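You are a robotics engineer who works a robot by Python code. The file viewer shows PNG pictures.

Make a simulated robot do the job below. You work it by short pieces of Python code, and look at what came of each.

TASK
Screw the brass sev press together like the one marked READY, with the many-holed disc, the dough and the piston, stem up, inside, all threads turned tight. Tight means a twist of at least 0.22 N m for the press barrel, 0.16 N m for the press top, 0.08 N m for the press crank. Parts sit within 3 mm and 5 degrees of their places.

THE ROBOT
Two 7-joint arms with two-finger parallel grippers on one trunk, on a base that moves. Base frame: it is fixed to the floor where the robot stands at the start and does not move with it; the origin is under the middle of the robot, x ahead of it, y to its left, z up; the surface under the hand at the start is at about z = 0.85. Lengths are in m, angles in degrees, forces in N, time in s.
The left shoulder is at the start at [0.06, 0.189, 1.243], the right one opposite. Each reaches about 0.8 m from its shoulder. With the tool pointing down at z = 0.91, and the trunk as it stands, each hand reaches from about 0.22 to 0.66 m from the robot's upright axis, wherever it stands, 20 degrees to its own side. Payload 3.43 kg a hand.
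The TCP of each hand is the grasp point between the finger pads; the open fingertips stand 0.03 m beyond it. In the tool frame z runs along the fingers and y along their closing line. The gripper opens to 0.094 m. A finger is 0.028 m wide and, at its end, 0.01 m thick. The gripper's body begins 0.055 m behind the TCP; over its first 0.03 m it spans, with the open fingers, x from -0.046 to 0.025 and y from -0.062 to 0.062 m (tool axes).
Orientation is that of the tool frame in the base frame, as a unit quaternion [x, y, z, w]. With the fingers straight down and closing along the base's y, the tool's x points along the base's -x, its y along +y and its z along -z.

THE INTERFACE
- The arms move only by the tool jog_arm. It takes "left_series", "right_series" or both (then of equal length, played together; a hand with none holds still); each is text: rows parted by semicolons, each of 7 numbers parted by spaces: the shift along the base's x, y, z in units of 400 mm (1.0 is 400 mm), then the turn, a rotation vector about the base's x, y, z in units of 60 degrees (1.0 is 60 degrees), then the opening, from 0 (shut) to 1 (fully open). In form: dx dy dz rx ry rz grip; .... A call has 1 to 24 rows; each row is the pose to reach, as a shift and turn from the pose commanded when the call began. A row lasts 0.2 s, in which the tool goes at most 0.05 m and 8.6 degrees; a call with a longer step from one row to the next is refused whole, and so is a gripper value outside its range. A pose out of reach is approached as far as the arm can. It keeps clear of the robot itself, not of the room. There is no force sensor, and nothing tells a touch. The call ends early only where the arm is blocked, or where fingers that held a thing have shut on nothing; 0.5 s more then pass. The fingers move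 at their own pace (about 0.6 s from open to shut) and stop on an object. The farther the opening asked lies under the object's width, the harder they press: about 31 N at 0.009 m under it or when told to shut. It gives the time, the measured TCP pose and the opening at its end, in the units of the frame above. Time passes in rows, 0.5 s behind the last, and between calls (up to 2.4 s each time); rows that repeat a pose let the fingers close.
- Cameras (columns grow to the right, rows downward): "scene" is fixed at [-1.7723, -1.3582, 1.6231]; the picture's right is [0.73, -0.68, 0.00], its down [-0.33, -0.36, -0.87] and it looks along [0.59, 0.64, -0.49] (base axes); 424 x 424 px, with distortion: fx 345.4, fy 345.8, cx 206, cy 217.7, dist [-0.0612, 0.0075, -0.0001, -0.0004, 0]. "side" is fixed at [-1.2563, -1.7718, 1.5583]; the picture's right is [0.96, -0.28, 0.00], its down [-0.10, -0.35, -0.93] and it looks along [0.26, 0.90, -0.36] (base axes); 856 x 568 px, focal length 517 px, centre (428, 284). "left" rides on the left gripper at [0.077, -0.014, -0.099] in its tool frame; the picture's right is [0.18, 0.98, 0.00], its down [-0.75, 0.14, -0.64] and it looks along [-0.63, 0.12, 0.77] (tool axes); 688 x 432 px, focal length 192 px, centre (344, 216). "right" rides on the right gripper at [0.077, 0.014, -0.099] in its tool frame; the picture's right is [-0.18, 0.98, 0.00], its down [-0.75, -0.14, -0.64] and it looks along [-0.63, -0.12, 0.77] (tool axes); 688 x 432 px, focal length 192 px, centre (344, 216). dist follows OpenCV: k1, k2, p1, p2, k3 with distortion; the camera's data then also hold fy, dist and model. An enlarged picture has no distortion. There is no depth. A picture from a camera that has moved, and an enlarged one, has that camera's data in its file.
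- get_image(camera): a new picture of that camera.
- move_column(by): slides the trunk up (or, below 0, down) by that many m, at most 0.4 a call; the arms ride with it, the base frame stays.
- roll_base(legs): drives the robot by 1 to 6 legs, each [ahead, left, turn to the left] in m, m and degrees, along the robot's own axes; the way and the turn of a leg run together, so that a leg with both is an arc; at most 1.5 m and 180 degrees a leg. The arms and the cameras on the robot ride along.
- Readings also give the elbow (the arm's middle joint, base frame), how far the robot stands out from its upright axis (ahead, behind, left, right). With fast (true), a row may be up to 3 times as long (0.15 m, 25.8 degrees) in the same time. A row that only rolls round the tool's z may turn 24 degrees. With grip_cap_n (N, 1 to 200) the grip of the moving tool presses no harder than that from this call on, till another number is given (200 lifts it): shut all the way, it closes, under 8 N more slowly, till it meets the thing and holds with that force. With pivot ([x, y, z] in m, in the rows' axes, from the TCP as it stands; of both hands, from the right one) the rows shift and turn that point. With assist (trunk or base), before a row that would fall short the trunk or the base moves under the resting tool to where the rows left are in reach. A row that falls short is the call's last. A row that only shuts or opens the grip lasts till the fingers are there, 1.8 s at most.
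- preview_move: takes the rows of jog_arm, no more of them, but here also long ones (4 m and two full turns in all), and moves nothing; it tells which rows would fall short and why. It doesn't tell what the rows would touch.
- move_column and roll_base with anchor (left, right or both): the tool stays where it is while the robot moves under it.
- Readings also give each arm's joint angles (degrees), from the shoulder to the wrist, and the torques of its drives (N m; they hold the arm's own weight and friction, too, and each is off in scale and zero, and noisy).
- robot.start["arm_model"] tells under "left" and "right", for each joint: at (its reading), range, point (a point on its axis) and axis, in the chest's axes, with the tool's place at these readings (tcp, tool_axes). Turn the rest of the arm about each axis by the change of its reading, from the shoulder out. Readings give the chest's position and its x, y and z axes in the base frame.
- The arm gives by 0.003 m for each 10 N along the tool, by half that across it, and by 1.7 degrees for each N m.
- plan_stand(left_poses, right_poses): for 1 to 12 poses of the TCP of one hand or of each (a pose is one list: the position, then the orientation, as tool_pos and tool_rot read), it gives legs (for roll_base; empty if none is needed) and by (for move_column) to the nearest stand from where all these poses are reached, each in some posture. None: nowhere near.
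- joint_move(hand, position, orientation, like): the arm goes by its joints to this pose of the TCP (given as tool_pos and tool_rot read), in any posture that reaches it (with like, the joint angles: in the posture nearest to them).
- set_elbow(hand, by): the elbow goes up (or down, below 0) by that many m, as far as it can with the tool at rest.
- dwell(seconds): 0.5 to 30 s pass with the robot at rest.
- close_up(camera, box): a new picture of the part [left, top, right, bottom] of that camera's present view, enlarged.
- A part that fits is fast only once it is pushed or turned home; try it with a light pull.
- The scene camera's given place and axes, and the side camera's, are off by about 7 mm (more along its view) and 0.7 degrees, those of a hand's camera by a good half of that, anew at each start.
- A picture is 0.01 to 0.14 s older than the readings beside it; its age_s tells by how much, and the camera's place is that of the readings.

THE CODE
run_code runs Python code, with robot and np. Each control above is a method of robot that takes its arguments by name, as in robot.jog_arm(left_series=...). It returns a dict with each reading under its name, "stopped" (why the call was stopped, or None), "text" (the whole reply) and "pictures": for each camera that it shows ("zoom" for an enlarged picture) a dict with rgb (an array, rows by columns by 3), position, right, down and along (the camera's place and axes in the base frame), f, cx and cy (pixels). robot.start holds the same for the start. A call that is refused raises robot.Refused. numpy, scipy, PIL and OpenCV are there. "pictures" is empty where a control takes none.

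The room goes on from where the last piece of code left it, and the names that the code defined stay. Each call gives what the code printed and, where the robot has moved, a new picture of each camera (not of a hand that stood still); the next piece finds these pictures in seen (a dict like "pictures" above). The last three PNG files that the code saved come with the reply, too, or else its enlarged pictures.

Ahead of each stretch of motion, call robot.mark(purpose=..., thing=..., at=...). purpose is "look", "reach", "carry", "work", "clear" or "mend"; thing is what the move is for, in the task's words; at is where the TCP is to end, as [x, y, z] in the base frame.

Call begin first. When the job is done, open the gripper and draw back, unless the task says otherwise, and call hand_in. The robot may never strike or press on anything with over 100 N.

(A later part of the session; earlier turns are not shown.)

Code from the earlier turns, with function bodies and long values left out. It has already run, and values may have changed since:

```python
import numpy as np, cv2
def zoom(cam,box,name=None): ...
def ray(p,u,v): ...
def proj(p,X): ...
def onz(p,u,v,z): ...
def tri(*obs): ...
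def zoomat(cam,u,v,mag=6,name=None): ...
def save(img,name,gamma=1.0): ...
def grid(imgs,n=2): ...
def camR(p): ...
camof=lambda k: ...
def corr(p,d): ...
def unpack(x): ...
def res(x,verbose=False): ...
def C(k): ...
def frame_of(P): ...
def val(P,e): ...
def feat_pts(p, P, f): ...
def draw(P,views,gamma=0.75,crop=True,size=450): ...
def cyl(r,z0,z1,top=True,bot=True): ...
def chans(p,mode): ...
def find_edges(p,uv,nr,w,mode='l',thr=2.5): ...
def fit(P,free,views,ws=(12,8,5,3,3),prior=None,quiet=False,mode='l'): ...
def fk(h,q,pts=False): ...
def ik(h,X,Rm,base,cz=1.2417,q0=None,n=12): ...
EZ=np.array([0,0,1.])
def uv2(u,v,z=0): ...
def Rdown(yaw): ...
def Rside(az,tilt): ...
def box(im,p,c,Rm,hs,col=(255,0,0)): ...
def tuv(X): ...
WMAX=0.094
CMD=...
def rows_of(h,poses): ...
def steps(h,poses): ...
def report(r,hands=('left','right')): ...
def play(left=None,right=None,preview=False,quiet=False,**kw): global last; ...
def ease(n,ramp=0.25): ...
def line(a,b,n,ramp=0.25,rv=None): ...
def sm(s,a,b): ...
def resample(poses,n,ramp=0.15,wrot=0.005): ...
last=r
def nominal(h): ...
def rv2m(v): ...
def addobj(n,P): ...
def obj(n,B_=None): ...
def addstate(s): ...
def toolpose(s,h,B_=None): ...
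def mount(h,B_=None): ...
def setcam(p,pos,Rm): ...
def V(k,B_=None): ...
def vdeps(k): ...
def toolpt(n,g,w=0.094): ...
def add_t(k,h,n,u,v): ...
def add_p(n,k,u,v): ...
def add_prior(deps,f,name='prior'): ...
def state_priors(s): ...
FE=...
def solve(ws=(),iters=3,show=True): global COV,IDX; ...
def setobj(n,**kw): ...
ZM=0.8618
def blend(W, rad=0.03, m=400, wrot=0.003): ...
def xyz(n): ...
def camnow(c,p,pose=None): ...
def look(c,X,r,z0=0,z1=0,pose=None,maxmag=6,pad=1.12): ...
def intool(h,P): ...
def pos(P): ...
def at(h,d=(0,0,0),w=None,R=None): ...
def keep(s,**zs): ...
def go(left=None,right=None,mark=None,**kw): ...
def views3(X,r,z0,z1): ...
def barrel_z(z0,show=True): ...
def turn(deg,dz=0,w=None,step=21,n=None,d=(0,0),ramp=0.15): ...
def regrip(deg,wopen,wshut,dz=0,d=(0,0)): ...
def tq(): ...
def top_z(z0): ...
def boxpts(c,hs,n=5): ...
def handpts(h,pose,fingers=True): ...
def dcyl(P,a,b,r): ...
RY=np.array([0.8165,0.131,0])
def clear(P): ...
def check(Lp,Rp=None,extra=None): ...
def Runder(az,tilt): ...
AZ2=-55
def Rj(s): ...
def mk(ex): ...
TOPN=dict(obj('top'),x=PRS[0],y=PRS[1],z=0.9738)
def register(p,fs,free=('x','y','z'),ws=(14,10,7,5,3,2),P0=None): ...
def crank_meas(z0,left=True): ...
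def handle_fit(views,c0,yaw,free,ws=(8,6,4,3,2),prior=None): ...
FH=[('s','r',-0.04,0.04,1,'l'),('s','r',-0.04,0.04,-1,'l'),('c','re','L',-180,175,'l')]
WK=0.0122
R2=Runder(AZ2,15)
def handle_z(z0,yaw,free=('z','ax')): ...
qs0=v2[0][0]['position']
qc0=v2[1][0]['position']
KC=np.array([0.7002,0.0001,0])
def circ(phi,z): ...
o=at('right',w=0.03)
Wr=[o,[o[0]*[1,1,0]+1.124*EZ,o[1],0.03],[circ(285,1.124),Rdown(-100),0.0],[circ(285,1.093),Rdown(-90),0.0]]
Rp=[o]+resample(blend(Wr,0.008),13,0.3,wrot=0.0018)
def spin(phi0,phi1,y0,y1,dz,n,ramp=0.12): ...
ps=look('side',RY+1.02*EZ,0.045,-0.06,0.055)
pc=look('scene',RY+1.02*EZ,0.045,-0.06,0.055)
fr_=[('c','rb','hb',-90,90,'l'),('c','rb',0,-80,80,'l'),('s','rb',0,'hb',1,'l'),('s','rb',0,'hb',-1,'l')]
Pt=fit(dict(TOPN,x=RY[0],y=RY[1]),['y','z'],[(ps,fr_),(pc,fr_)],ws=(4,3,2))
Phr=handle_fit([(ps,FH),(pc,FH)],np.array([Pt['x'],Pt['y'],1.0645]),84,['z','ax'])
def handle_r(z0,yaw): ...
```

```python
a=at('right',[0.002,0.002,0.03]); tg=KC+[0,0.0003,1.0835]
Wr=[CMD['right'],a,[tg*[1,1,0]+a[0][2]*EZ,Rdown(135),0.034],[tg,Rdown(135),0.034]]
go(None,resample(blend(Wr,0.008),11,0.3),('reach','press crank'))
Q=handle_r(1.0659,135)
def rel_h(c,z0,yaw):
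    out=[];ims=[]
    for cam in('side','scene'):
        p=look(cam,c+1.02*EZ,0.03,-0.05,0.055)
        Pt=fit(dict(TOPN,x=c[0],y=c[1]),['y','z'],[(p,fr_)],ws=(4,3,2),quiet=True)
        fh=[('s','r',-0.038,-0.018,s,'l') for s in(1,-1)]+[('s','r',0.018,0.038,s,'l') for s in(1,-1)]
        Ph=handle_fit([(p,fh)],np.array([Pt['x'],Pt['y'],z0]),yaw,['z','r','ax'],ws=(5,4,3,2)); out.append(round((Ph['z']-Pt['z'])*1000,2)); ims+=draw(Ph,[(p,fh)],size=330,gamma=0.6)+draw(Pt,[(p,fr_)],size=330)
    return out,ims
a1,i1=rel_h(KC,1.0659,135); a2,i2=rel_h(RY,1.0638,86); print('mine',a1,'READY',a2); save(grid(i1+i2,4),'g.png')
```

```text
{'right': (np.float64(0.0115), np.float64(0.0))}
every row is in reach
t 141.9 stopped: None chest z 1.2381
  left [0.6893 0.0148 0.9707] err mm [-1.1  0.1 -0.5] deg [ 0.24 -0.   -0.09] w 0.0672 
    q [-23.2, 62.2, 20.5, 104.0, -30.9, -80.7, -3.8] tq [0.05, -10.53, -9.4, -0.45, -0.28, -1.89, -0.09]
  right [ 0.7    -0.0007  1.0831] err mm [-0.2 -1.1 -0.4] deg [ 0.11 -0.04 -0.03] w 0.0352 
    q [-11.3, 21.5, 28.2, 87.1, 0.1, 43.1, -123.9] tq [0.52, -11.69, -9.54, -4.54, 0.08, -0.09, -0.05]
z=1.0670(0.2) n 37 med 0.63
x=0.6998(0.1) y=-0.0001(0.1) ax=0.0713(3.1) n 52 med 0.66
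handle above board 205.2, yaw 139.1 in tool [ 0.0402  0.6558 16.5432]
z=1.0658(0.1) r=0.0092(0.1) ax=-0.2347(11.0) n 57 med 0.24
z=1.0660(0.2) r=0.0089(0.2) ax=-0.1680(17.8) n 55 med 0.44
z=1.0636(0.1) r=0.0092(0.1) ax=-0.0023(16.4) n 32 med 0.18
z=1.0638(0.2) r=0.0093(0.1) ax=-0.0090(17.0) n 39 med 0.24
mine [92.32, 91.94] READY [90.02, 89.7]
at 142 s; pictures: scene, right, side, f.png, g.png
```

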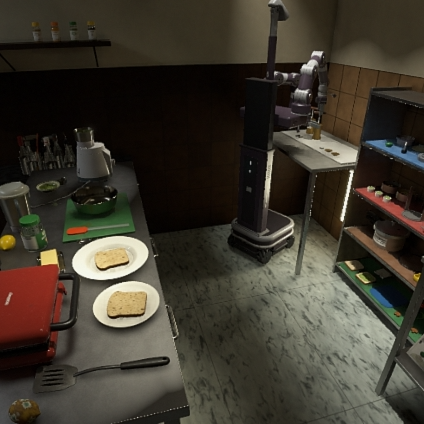

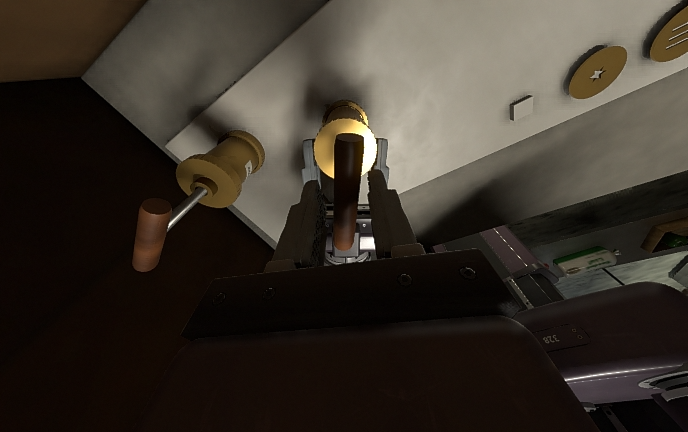

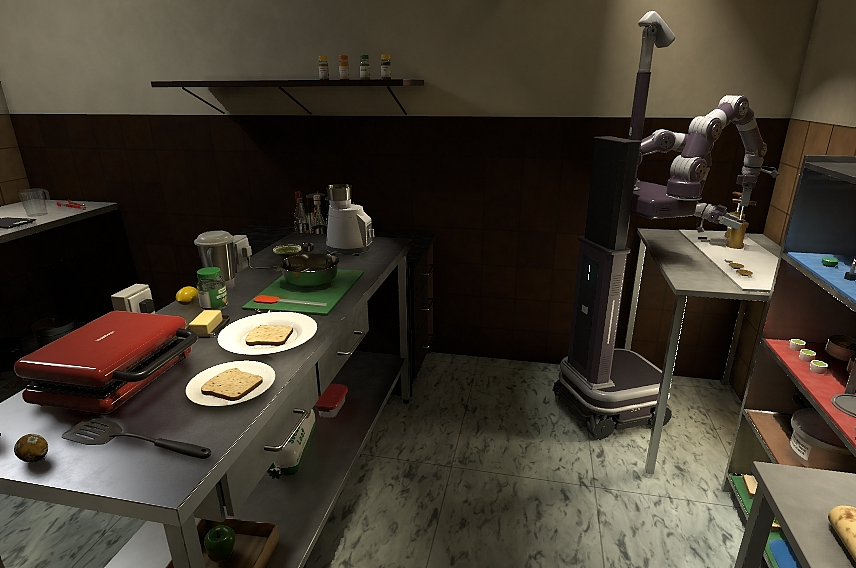

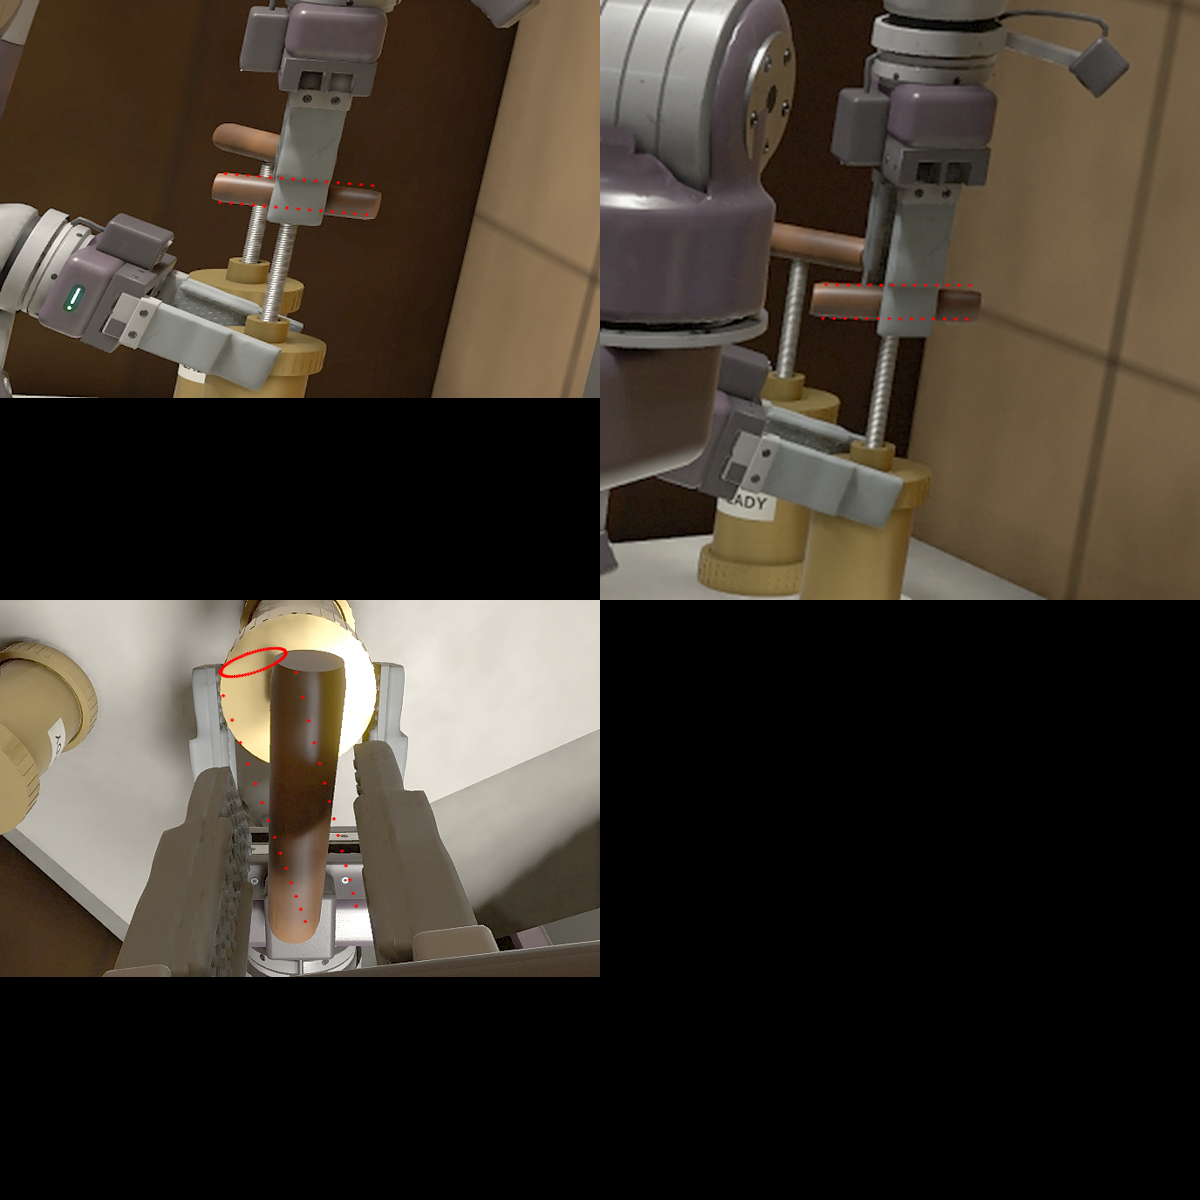

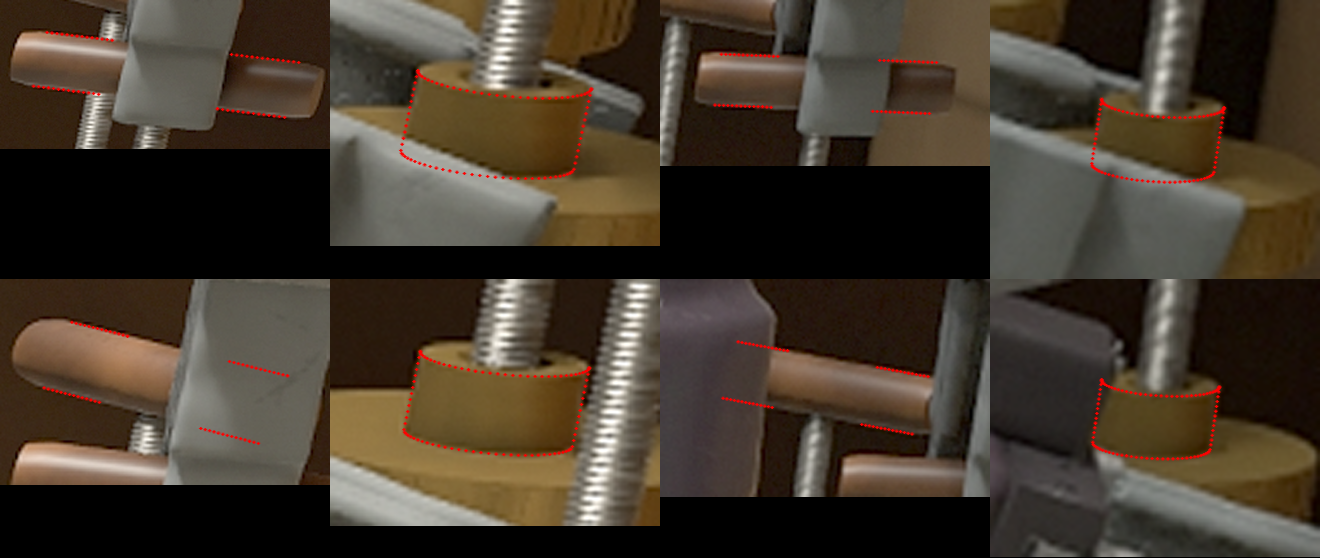

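```python
p=look('right',KC+1.0658*EZ,0.05,-0.01,0.01); Q=handle_fit([(p,FH)],KC+1.0658*EZ,121,['ax'],ws=(14,10,6)); Q=fit(Q,['x','y','ax'],[(p,FH)],ws=(6,4,3,2)); hy=121+np.degrees(Q['ax']); print(hy,intool('right',Q))
assert abs(hy-121)<4 and np.linalg.norm(pos(Q)[:2]-KC[:2])<0.002
c=np.array([*(0.5*(pos(Q)[:2]+KC[:2])),1.0835])
go(None,[[c,Rdown((135+hy)/2),0.028],[c,Rdown(hy),0.021],[c,Rdown(hy),WK],[c,Rdown(hy),WK]],quiet=True); tq()
go(None,turn(-245,-0.00205,d=KC[:2]-c[:2]),('work','press crank'),quiet=True); t=tq(); tot=245
while t<0.16 and last['right_joint angles'][6]<165:
    s=min(8 if t<0.08 else 4,170-last['right_joint angles'][6])
    play(None,turn(-s,-s/360*0.003,n=2),quiet=True); tot+=s; print(tot,end=''); t=tq()
a1,i1=rel_h(KC,1.0637,hy-tot); print(a1)
save(grid(i1+[look('right',KC+1.0637*EZ,0.05,-0.01,0.01)['rgb']],3),'g.png')
```

```text
ax=0.0154(2.8) n 42 med 1.08
x=0.6993(0.1) y=0.0012(0.0) ax=0.0164(1.7) n 101 med 0.28
121.9413246416409 [-1.2461  0.0638 17.7   ]
{'right': (np.float64(0.0005), np.float64(6.5))}
every row is in reach
  t 143.3 J7 -110.8 tq -0.05 lag -0.2 w 0.0172 | left yaw 0.03 tq [0.47, -10.75, -9.47, 0.09, -0.22, -1.47, -0.12]
{'right': (np.float64(0.0002), np.float64(19.9))}
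every row is in reach
  t 146.5 J7 134.1 tq 0.05 lag 0.03 w 0.0172 | left yaw -0.1 tq [1.13, -10.59, -9.0, 0.2, -0.01, -1.42, -0.01]
253  t 147.4 J7 142.0 tq 0.08 lag 0.24 w 0.0172 | left yaw -0.06 tq [1.13, -10.84, -8.8, 0.39, -0.03, -1.47, 0.02]
257  t 148.0 J7 145.8 tq 0.08 lag 0.45 w 0.0172 | left yaw -0.2 tq [0.89, -10.12, -8.98, -0.19, 0.03, -1.84, -0.08]
261  t 148.7 J7 150.0 tq 0.14 lag 0.39 w 0.0172 | left yaw -0.16 tq [0.42, -10.38, -8.89, -0.18, -0.16, -1.82, -0.1]
265  t 149.4 J7 153.9 tq 0.11 lag 0.51 w 0.0172 | left yaw -0.16 tq [-0.04, -10.52, -9.04, 0.0, -0.29, -1.81, -0.07]
269  t 150.1 J7 157.4 tq 0.44 lag 1.03 w 0.0172 | left yaw -0.46 tq [0.11, -10.85, -8.95, 0.4, 0.11, -1.76, -0.04]
z=1.0631(0.1) r=0.0091(0.1) ax=0.0287(3.4) n 54 med 0.24
z=1.0590(0.3) r=0.0112(0.1) ax=0.0304(5.0) n 55 med 0.2
[89.54, 84.88]
at 150 s; pictures: scene, right, side
```

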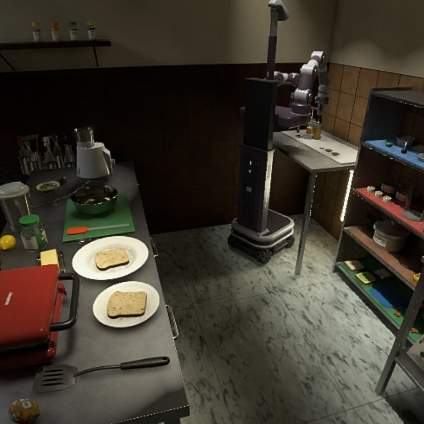

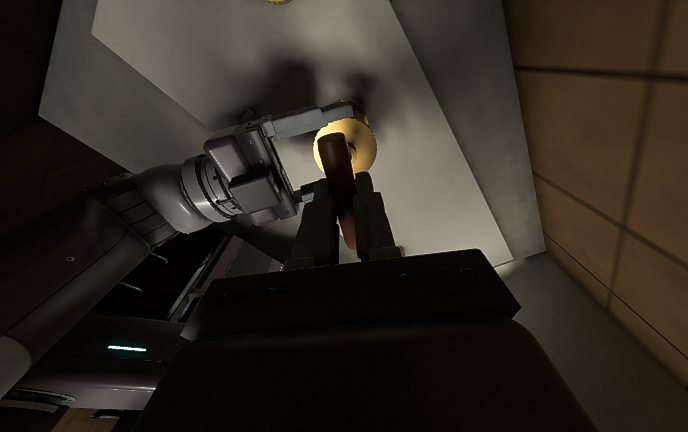

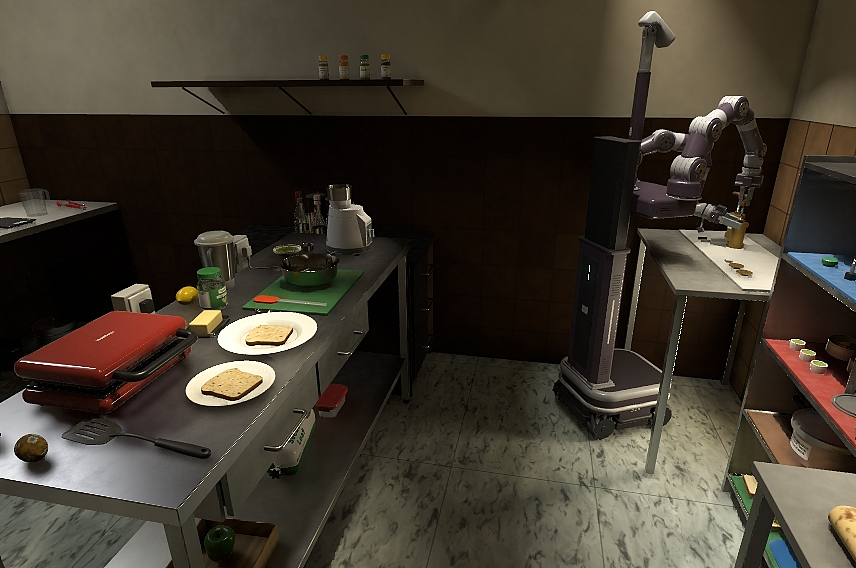

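```python
o=at('right',w=0.04); ol=at('left',w=0.088)
Wr=[o,[o[0]+0.055*EZ,o[1],0.05],[np.array([0.62,-0.17,1.14]),Rdown(-90),WMAX]]
Rp=[o]+resample(blend(Wr,0.02),15,0.3)
hb=-R2[:,2]*[1,1,0]; hb/=np.linalg.norm(hb)
Lp=[at('left'),at('left'),ol,ol]+resample(blend([ol,[ol[0]+0.055*hb+0.015*EZ,R2,WMAX],[ol[0]+0.11*hb+0.06*EZ,Runder(AZ2,35),WMAX]],0.02),12,0.35)
check(Lp[3::3],Rp[3::3])
go(Lp,Rp,('clear','sev press'))
ps=look('side',(KC+RY)/2+0.96*EZ,0.06,-0.1,0.115); pc=look('scene',(KC+RY)/2+0.96*EZ,0.06,-0.1,0.115)
fs=FE['ready']; Pm=fit(dict(obj('ready'),x=KC[0],y=KC[1],h1=0.018),['x','y','z','h1','h2','h3','h4'],[(ps,fs),(pc,fs)],ws=(4,3,2))
Pq=fit(dict(obj('ready'),h1=0.018),['y','z'],[(ps,fs),(pc,fs)],ws=(4,3,2))
handle_z(1.0637,34)
w_=zoom('side',[670,180,790,300])
save(grid([ps['rgb'],pc['rgb'],w_['rgb']]),'g.png',0.75)
```

```text
0 {'press': 9, 'ready': 75, 'crank': 17, 'mat': 40, 'wall': 141, 'other': 70}
1 {'press': 13, 'ready': 74, 'crank': 38, 'mat': 48, 'wall': 128, 'other': 102}
2 {'press': 44, 'ready': 80, 'crank': 85, 'mat': 81, 'wall': 110, 'other': 134}
3 {'press': 73, 'ready': 90, 'crank': 107, 'mat': 127, 'wall': 104, 'other': 188}
4 {'press': 88, 'ready': 98, 'crank': 113, 'mat': 141, 'wall': 103, 'other': 220}
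{'left': (np.float64(0.0189), np.float64(3.3)), 'right': (np.float64(0.0222), np.float64(5.7))}
every row is in reach
t 153.8 stopped: None chest z 1.2387
  left [0.6272 0.1043 1.0325] err mm [-0.1 -0.5  1.3] deg [ 0.23 -0.1  -0.21] w 0.0941 
    q [-13.1, 36.4, 20.5, 131.2, -38.5, -61.2, -6.4] tq [0.38, -8.37, -8.47, 0.28, 0.12, -1.32, -0.07]
  right [ 0.6184 -0.1713  1.1411] err mm [-1.6 -1.3  1.1] deg [ 0.16  0.   -0.16] w 0.0939 
    q [15.5, 3.2, 28.8, 103.3, 0.2, 44.7, 74.5] tq [0.15, -7.99, -8.8, -5.2, 0.01, 0.07, 0.03]
x=0.6990(0.4) y=0.0000(0.3) z=0.8617(0.2) h1=0.0187(0.2) h2=0.0970(0.1) h3=0.1120(0.1) h4=0.1250(0.1) n 488 med 0.25
y=0.1308(0.1) z=0.8614(0.0) n 421 med 0.25
z=1.0635(0.1) ax=0.0270(1.7) n 183 med 0.27
handle above board 201.7 (READY 202.6), yaw 35.5
at 154 s; pictures: scene, right, left, side, f.png, g.png
```

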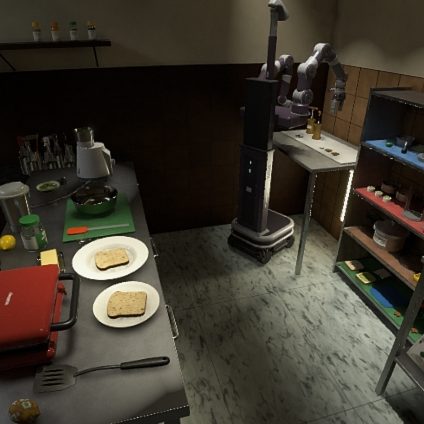

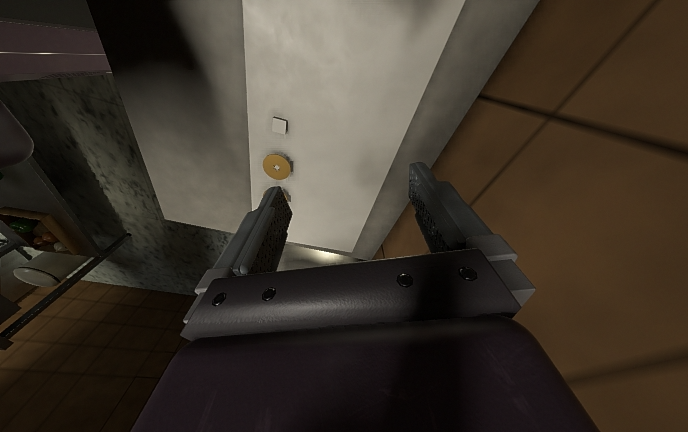

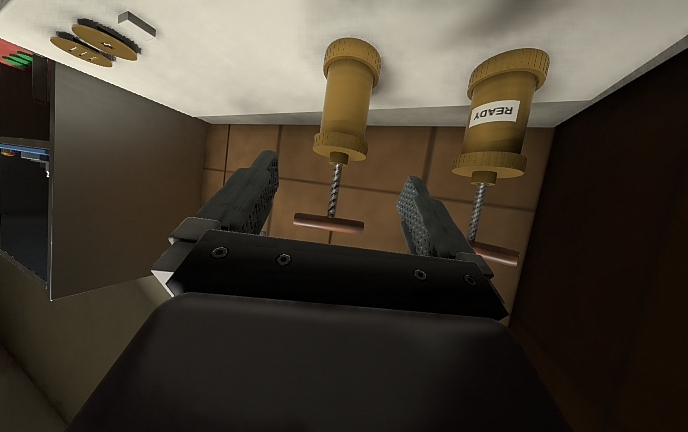

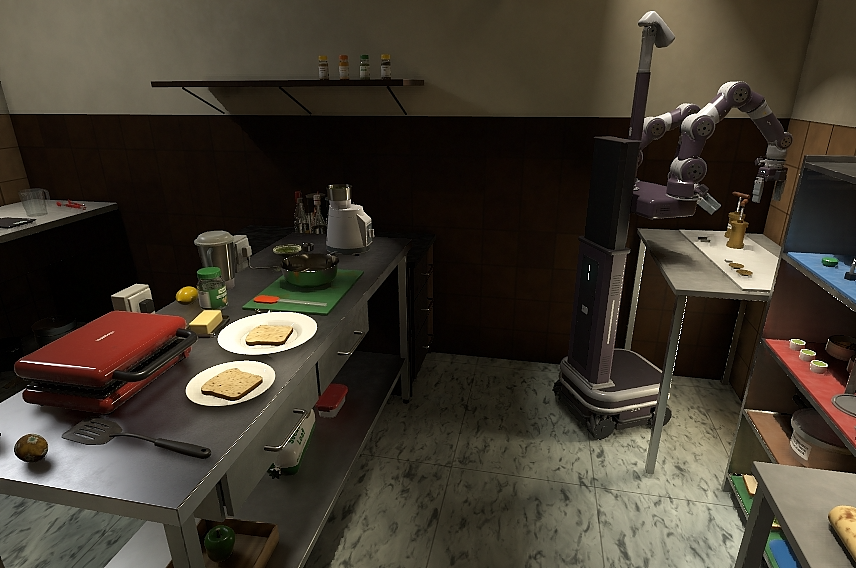

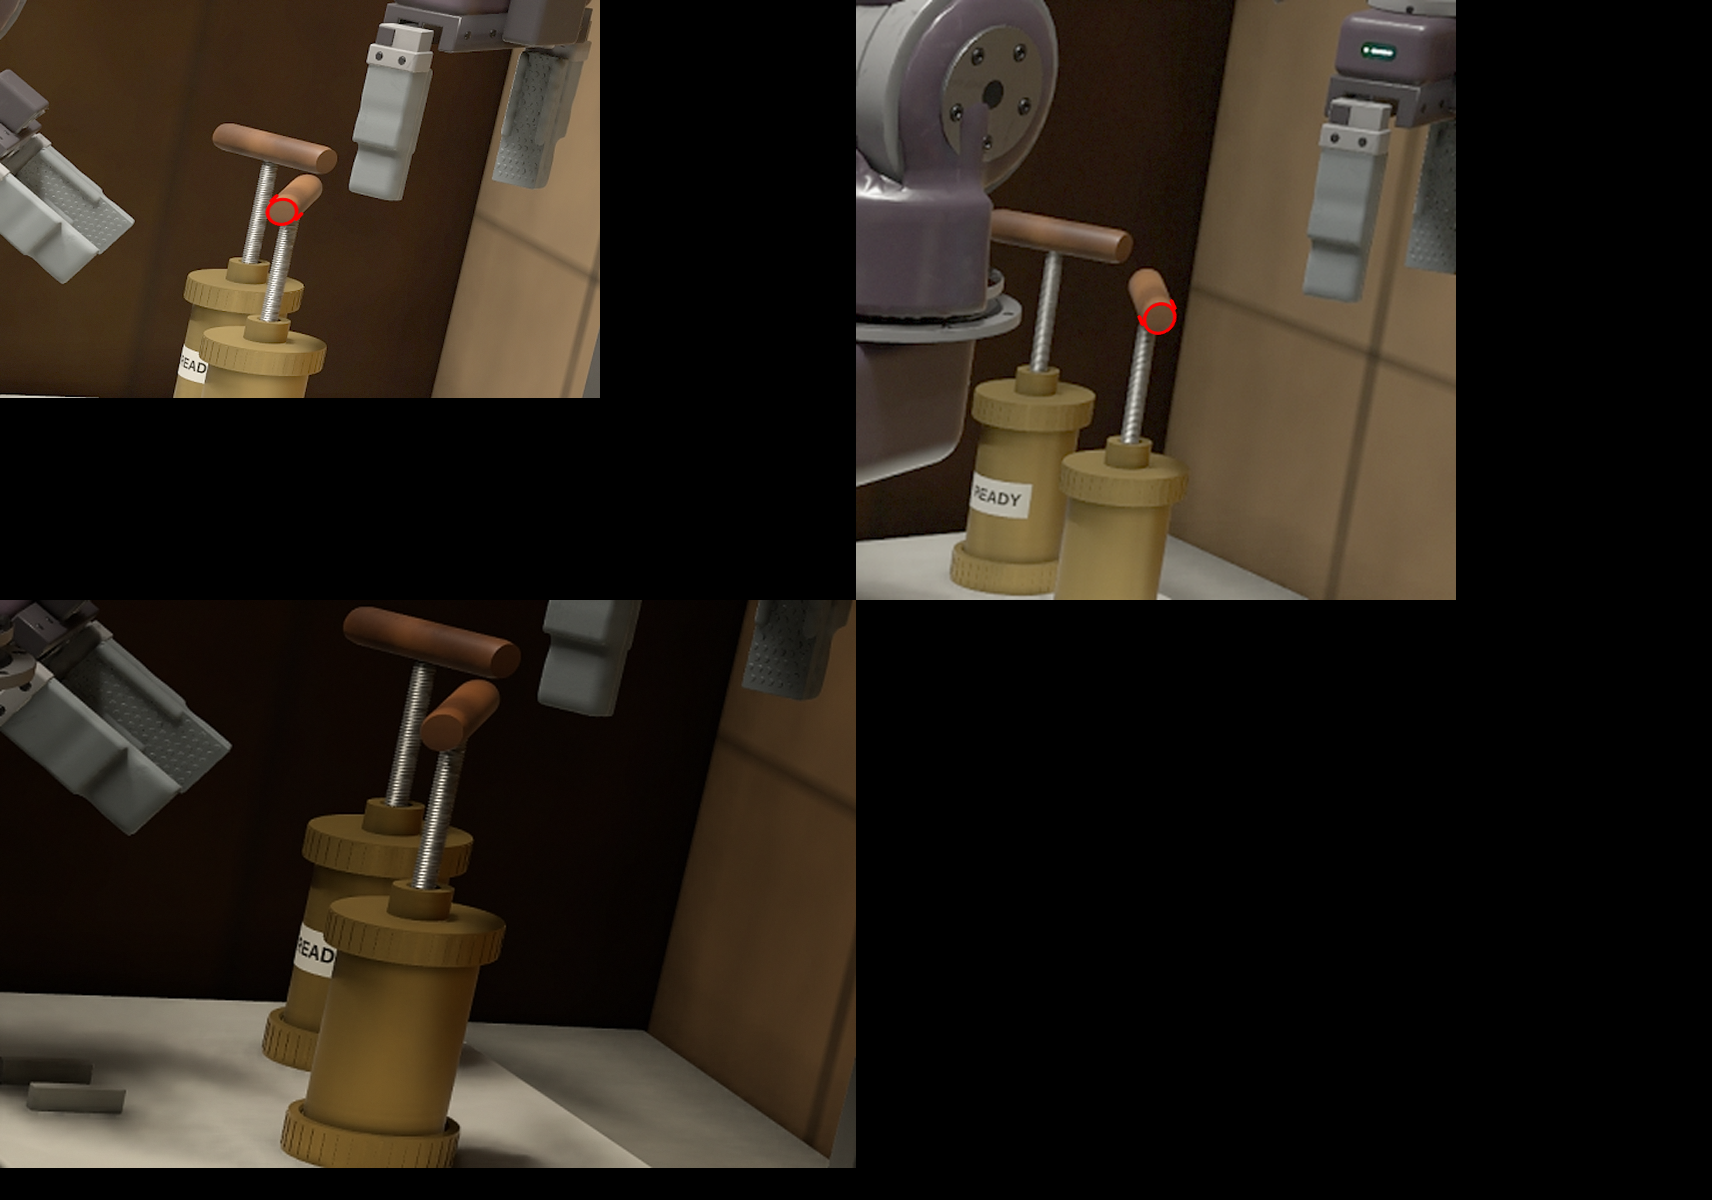

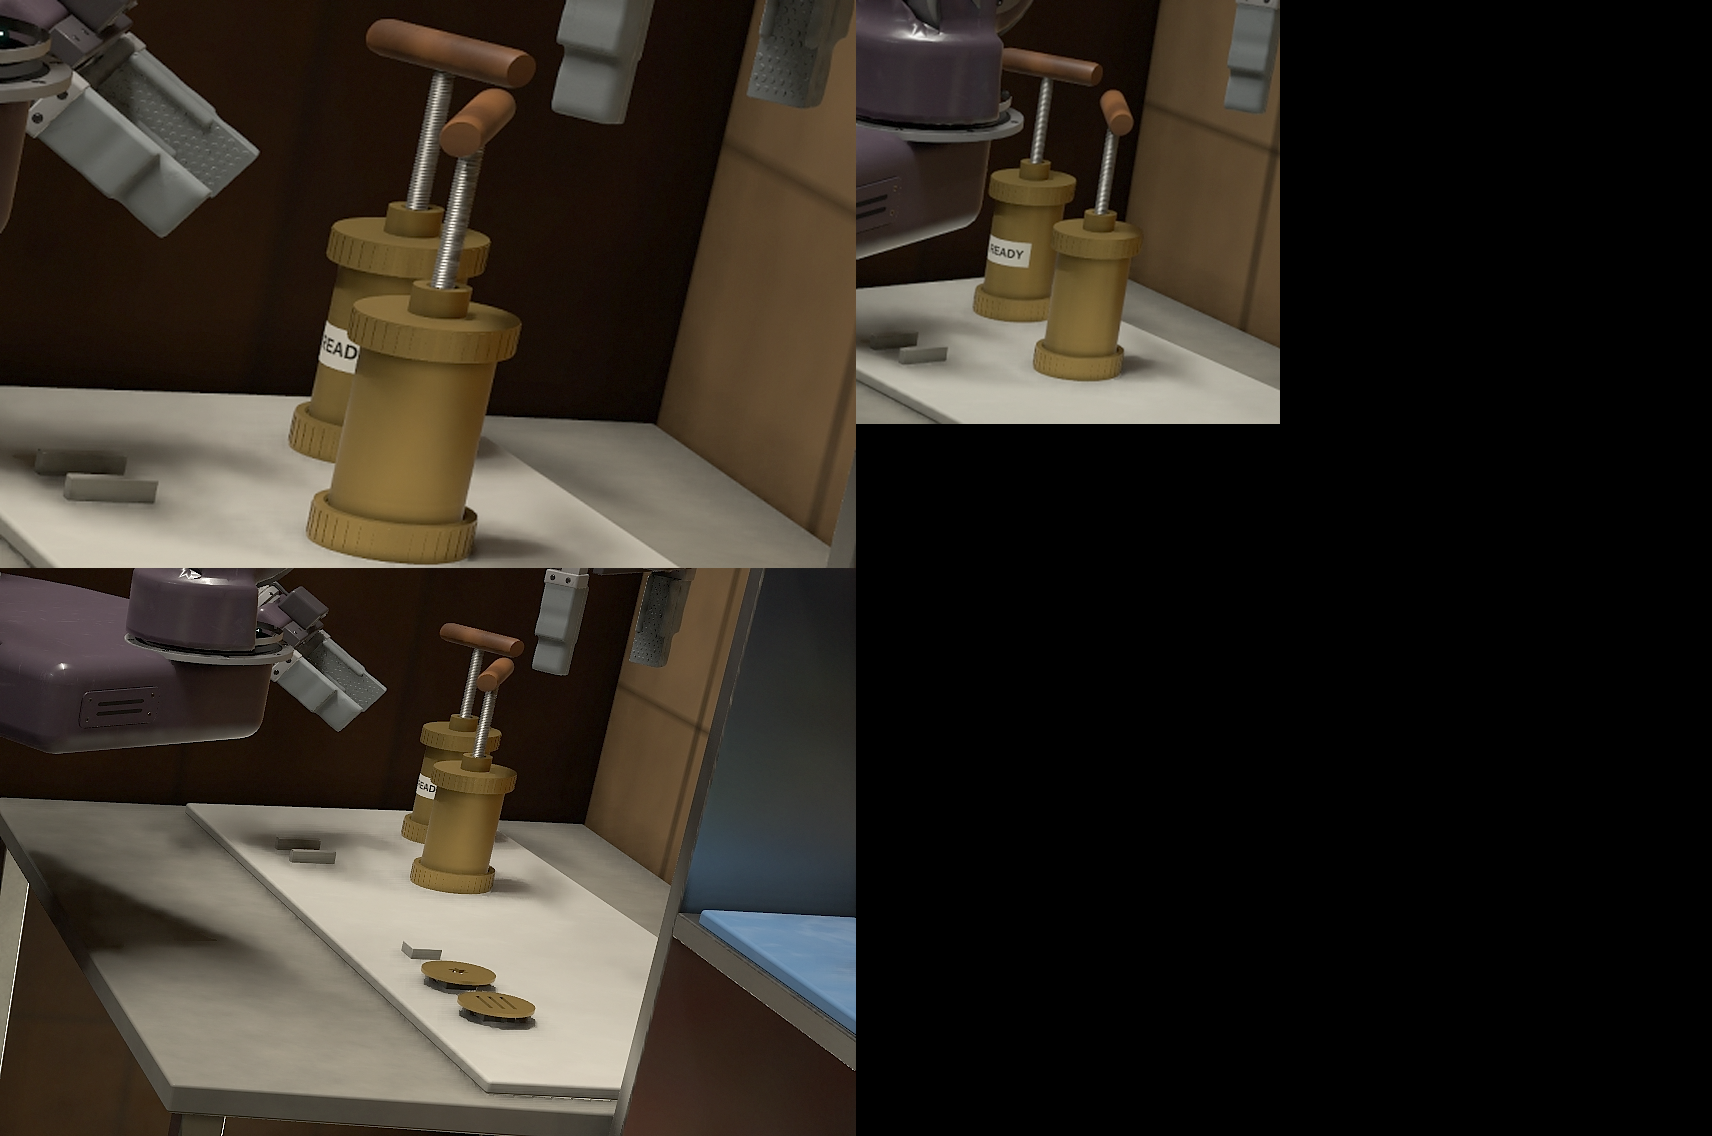

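Request:
hand_in()

```text
Handed in.
```

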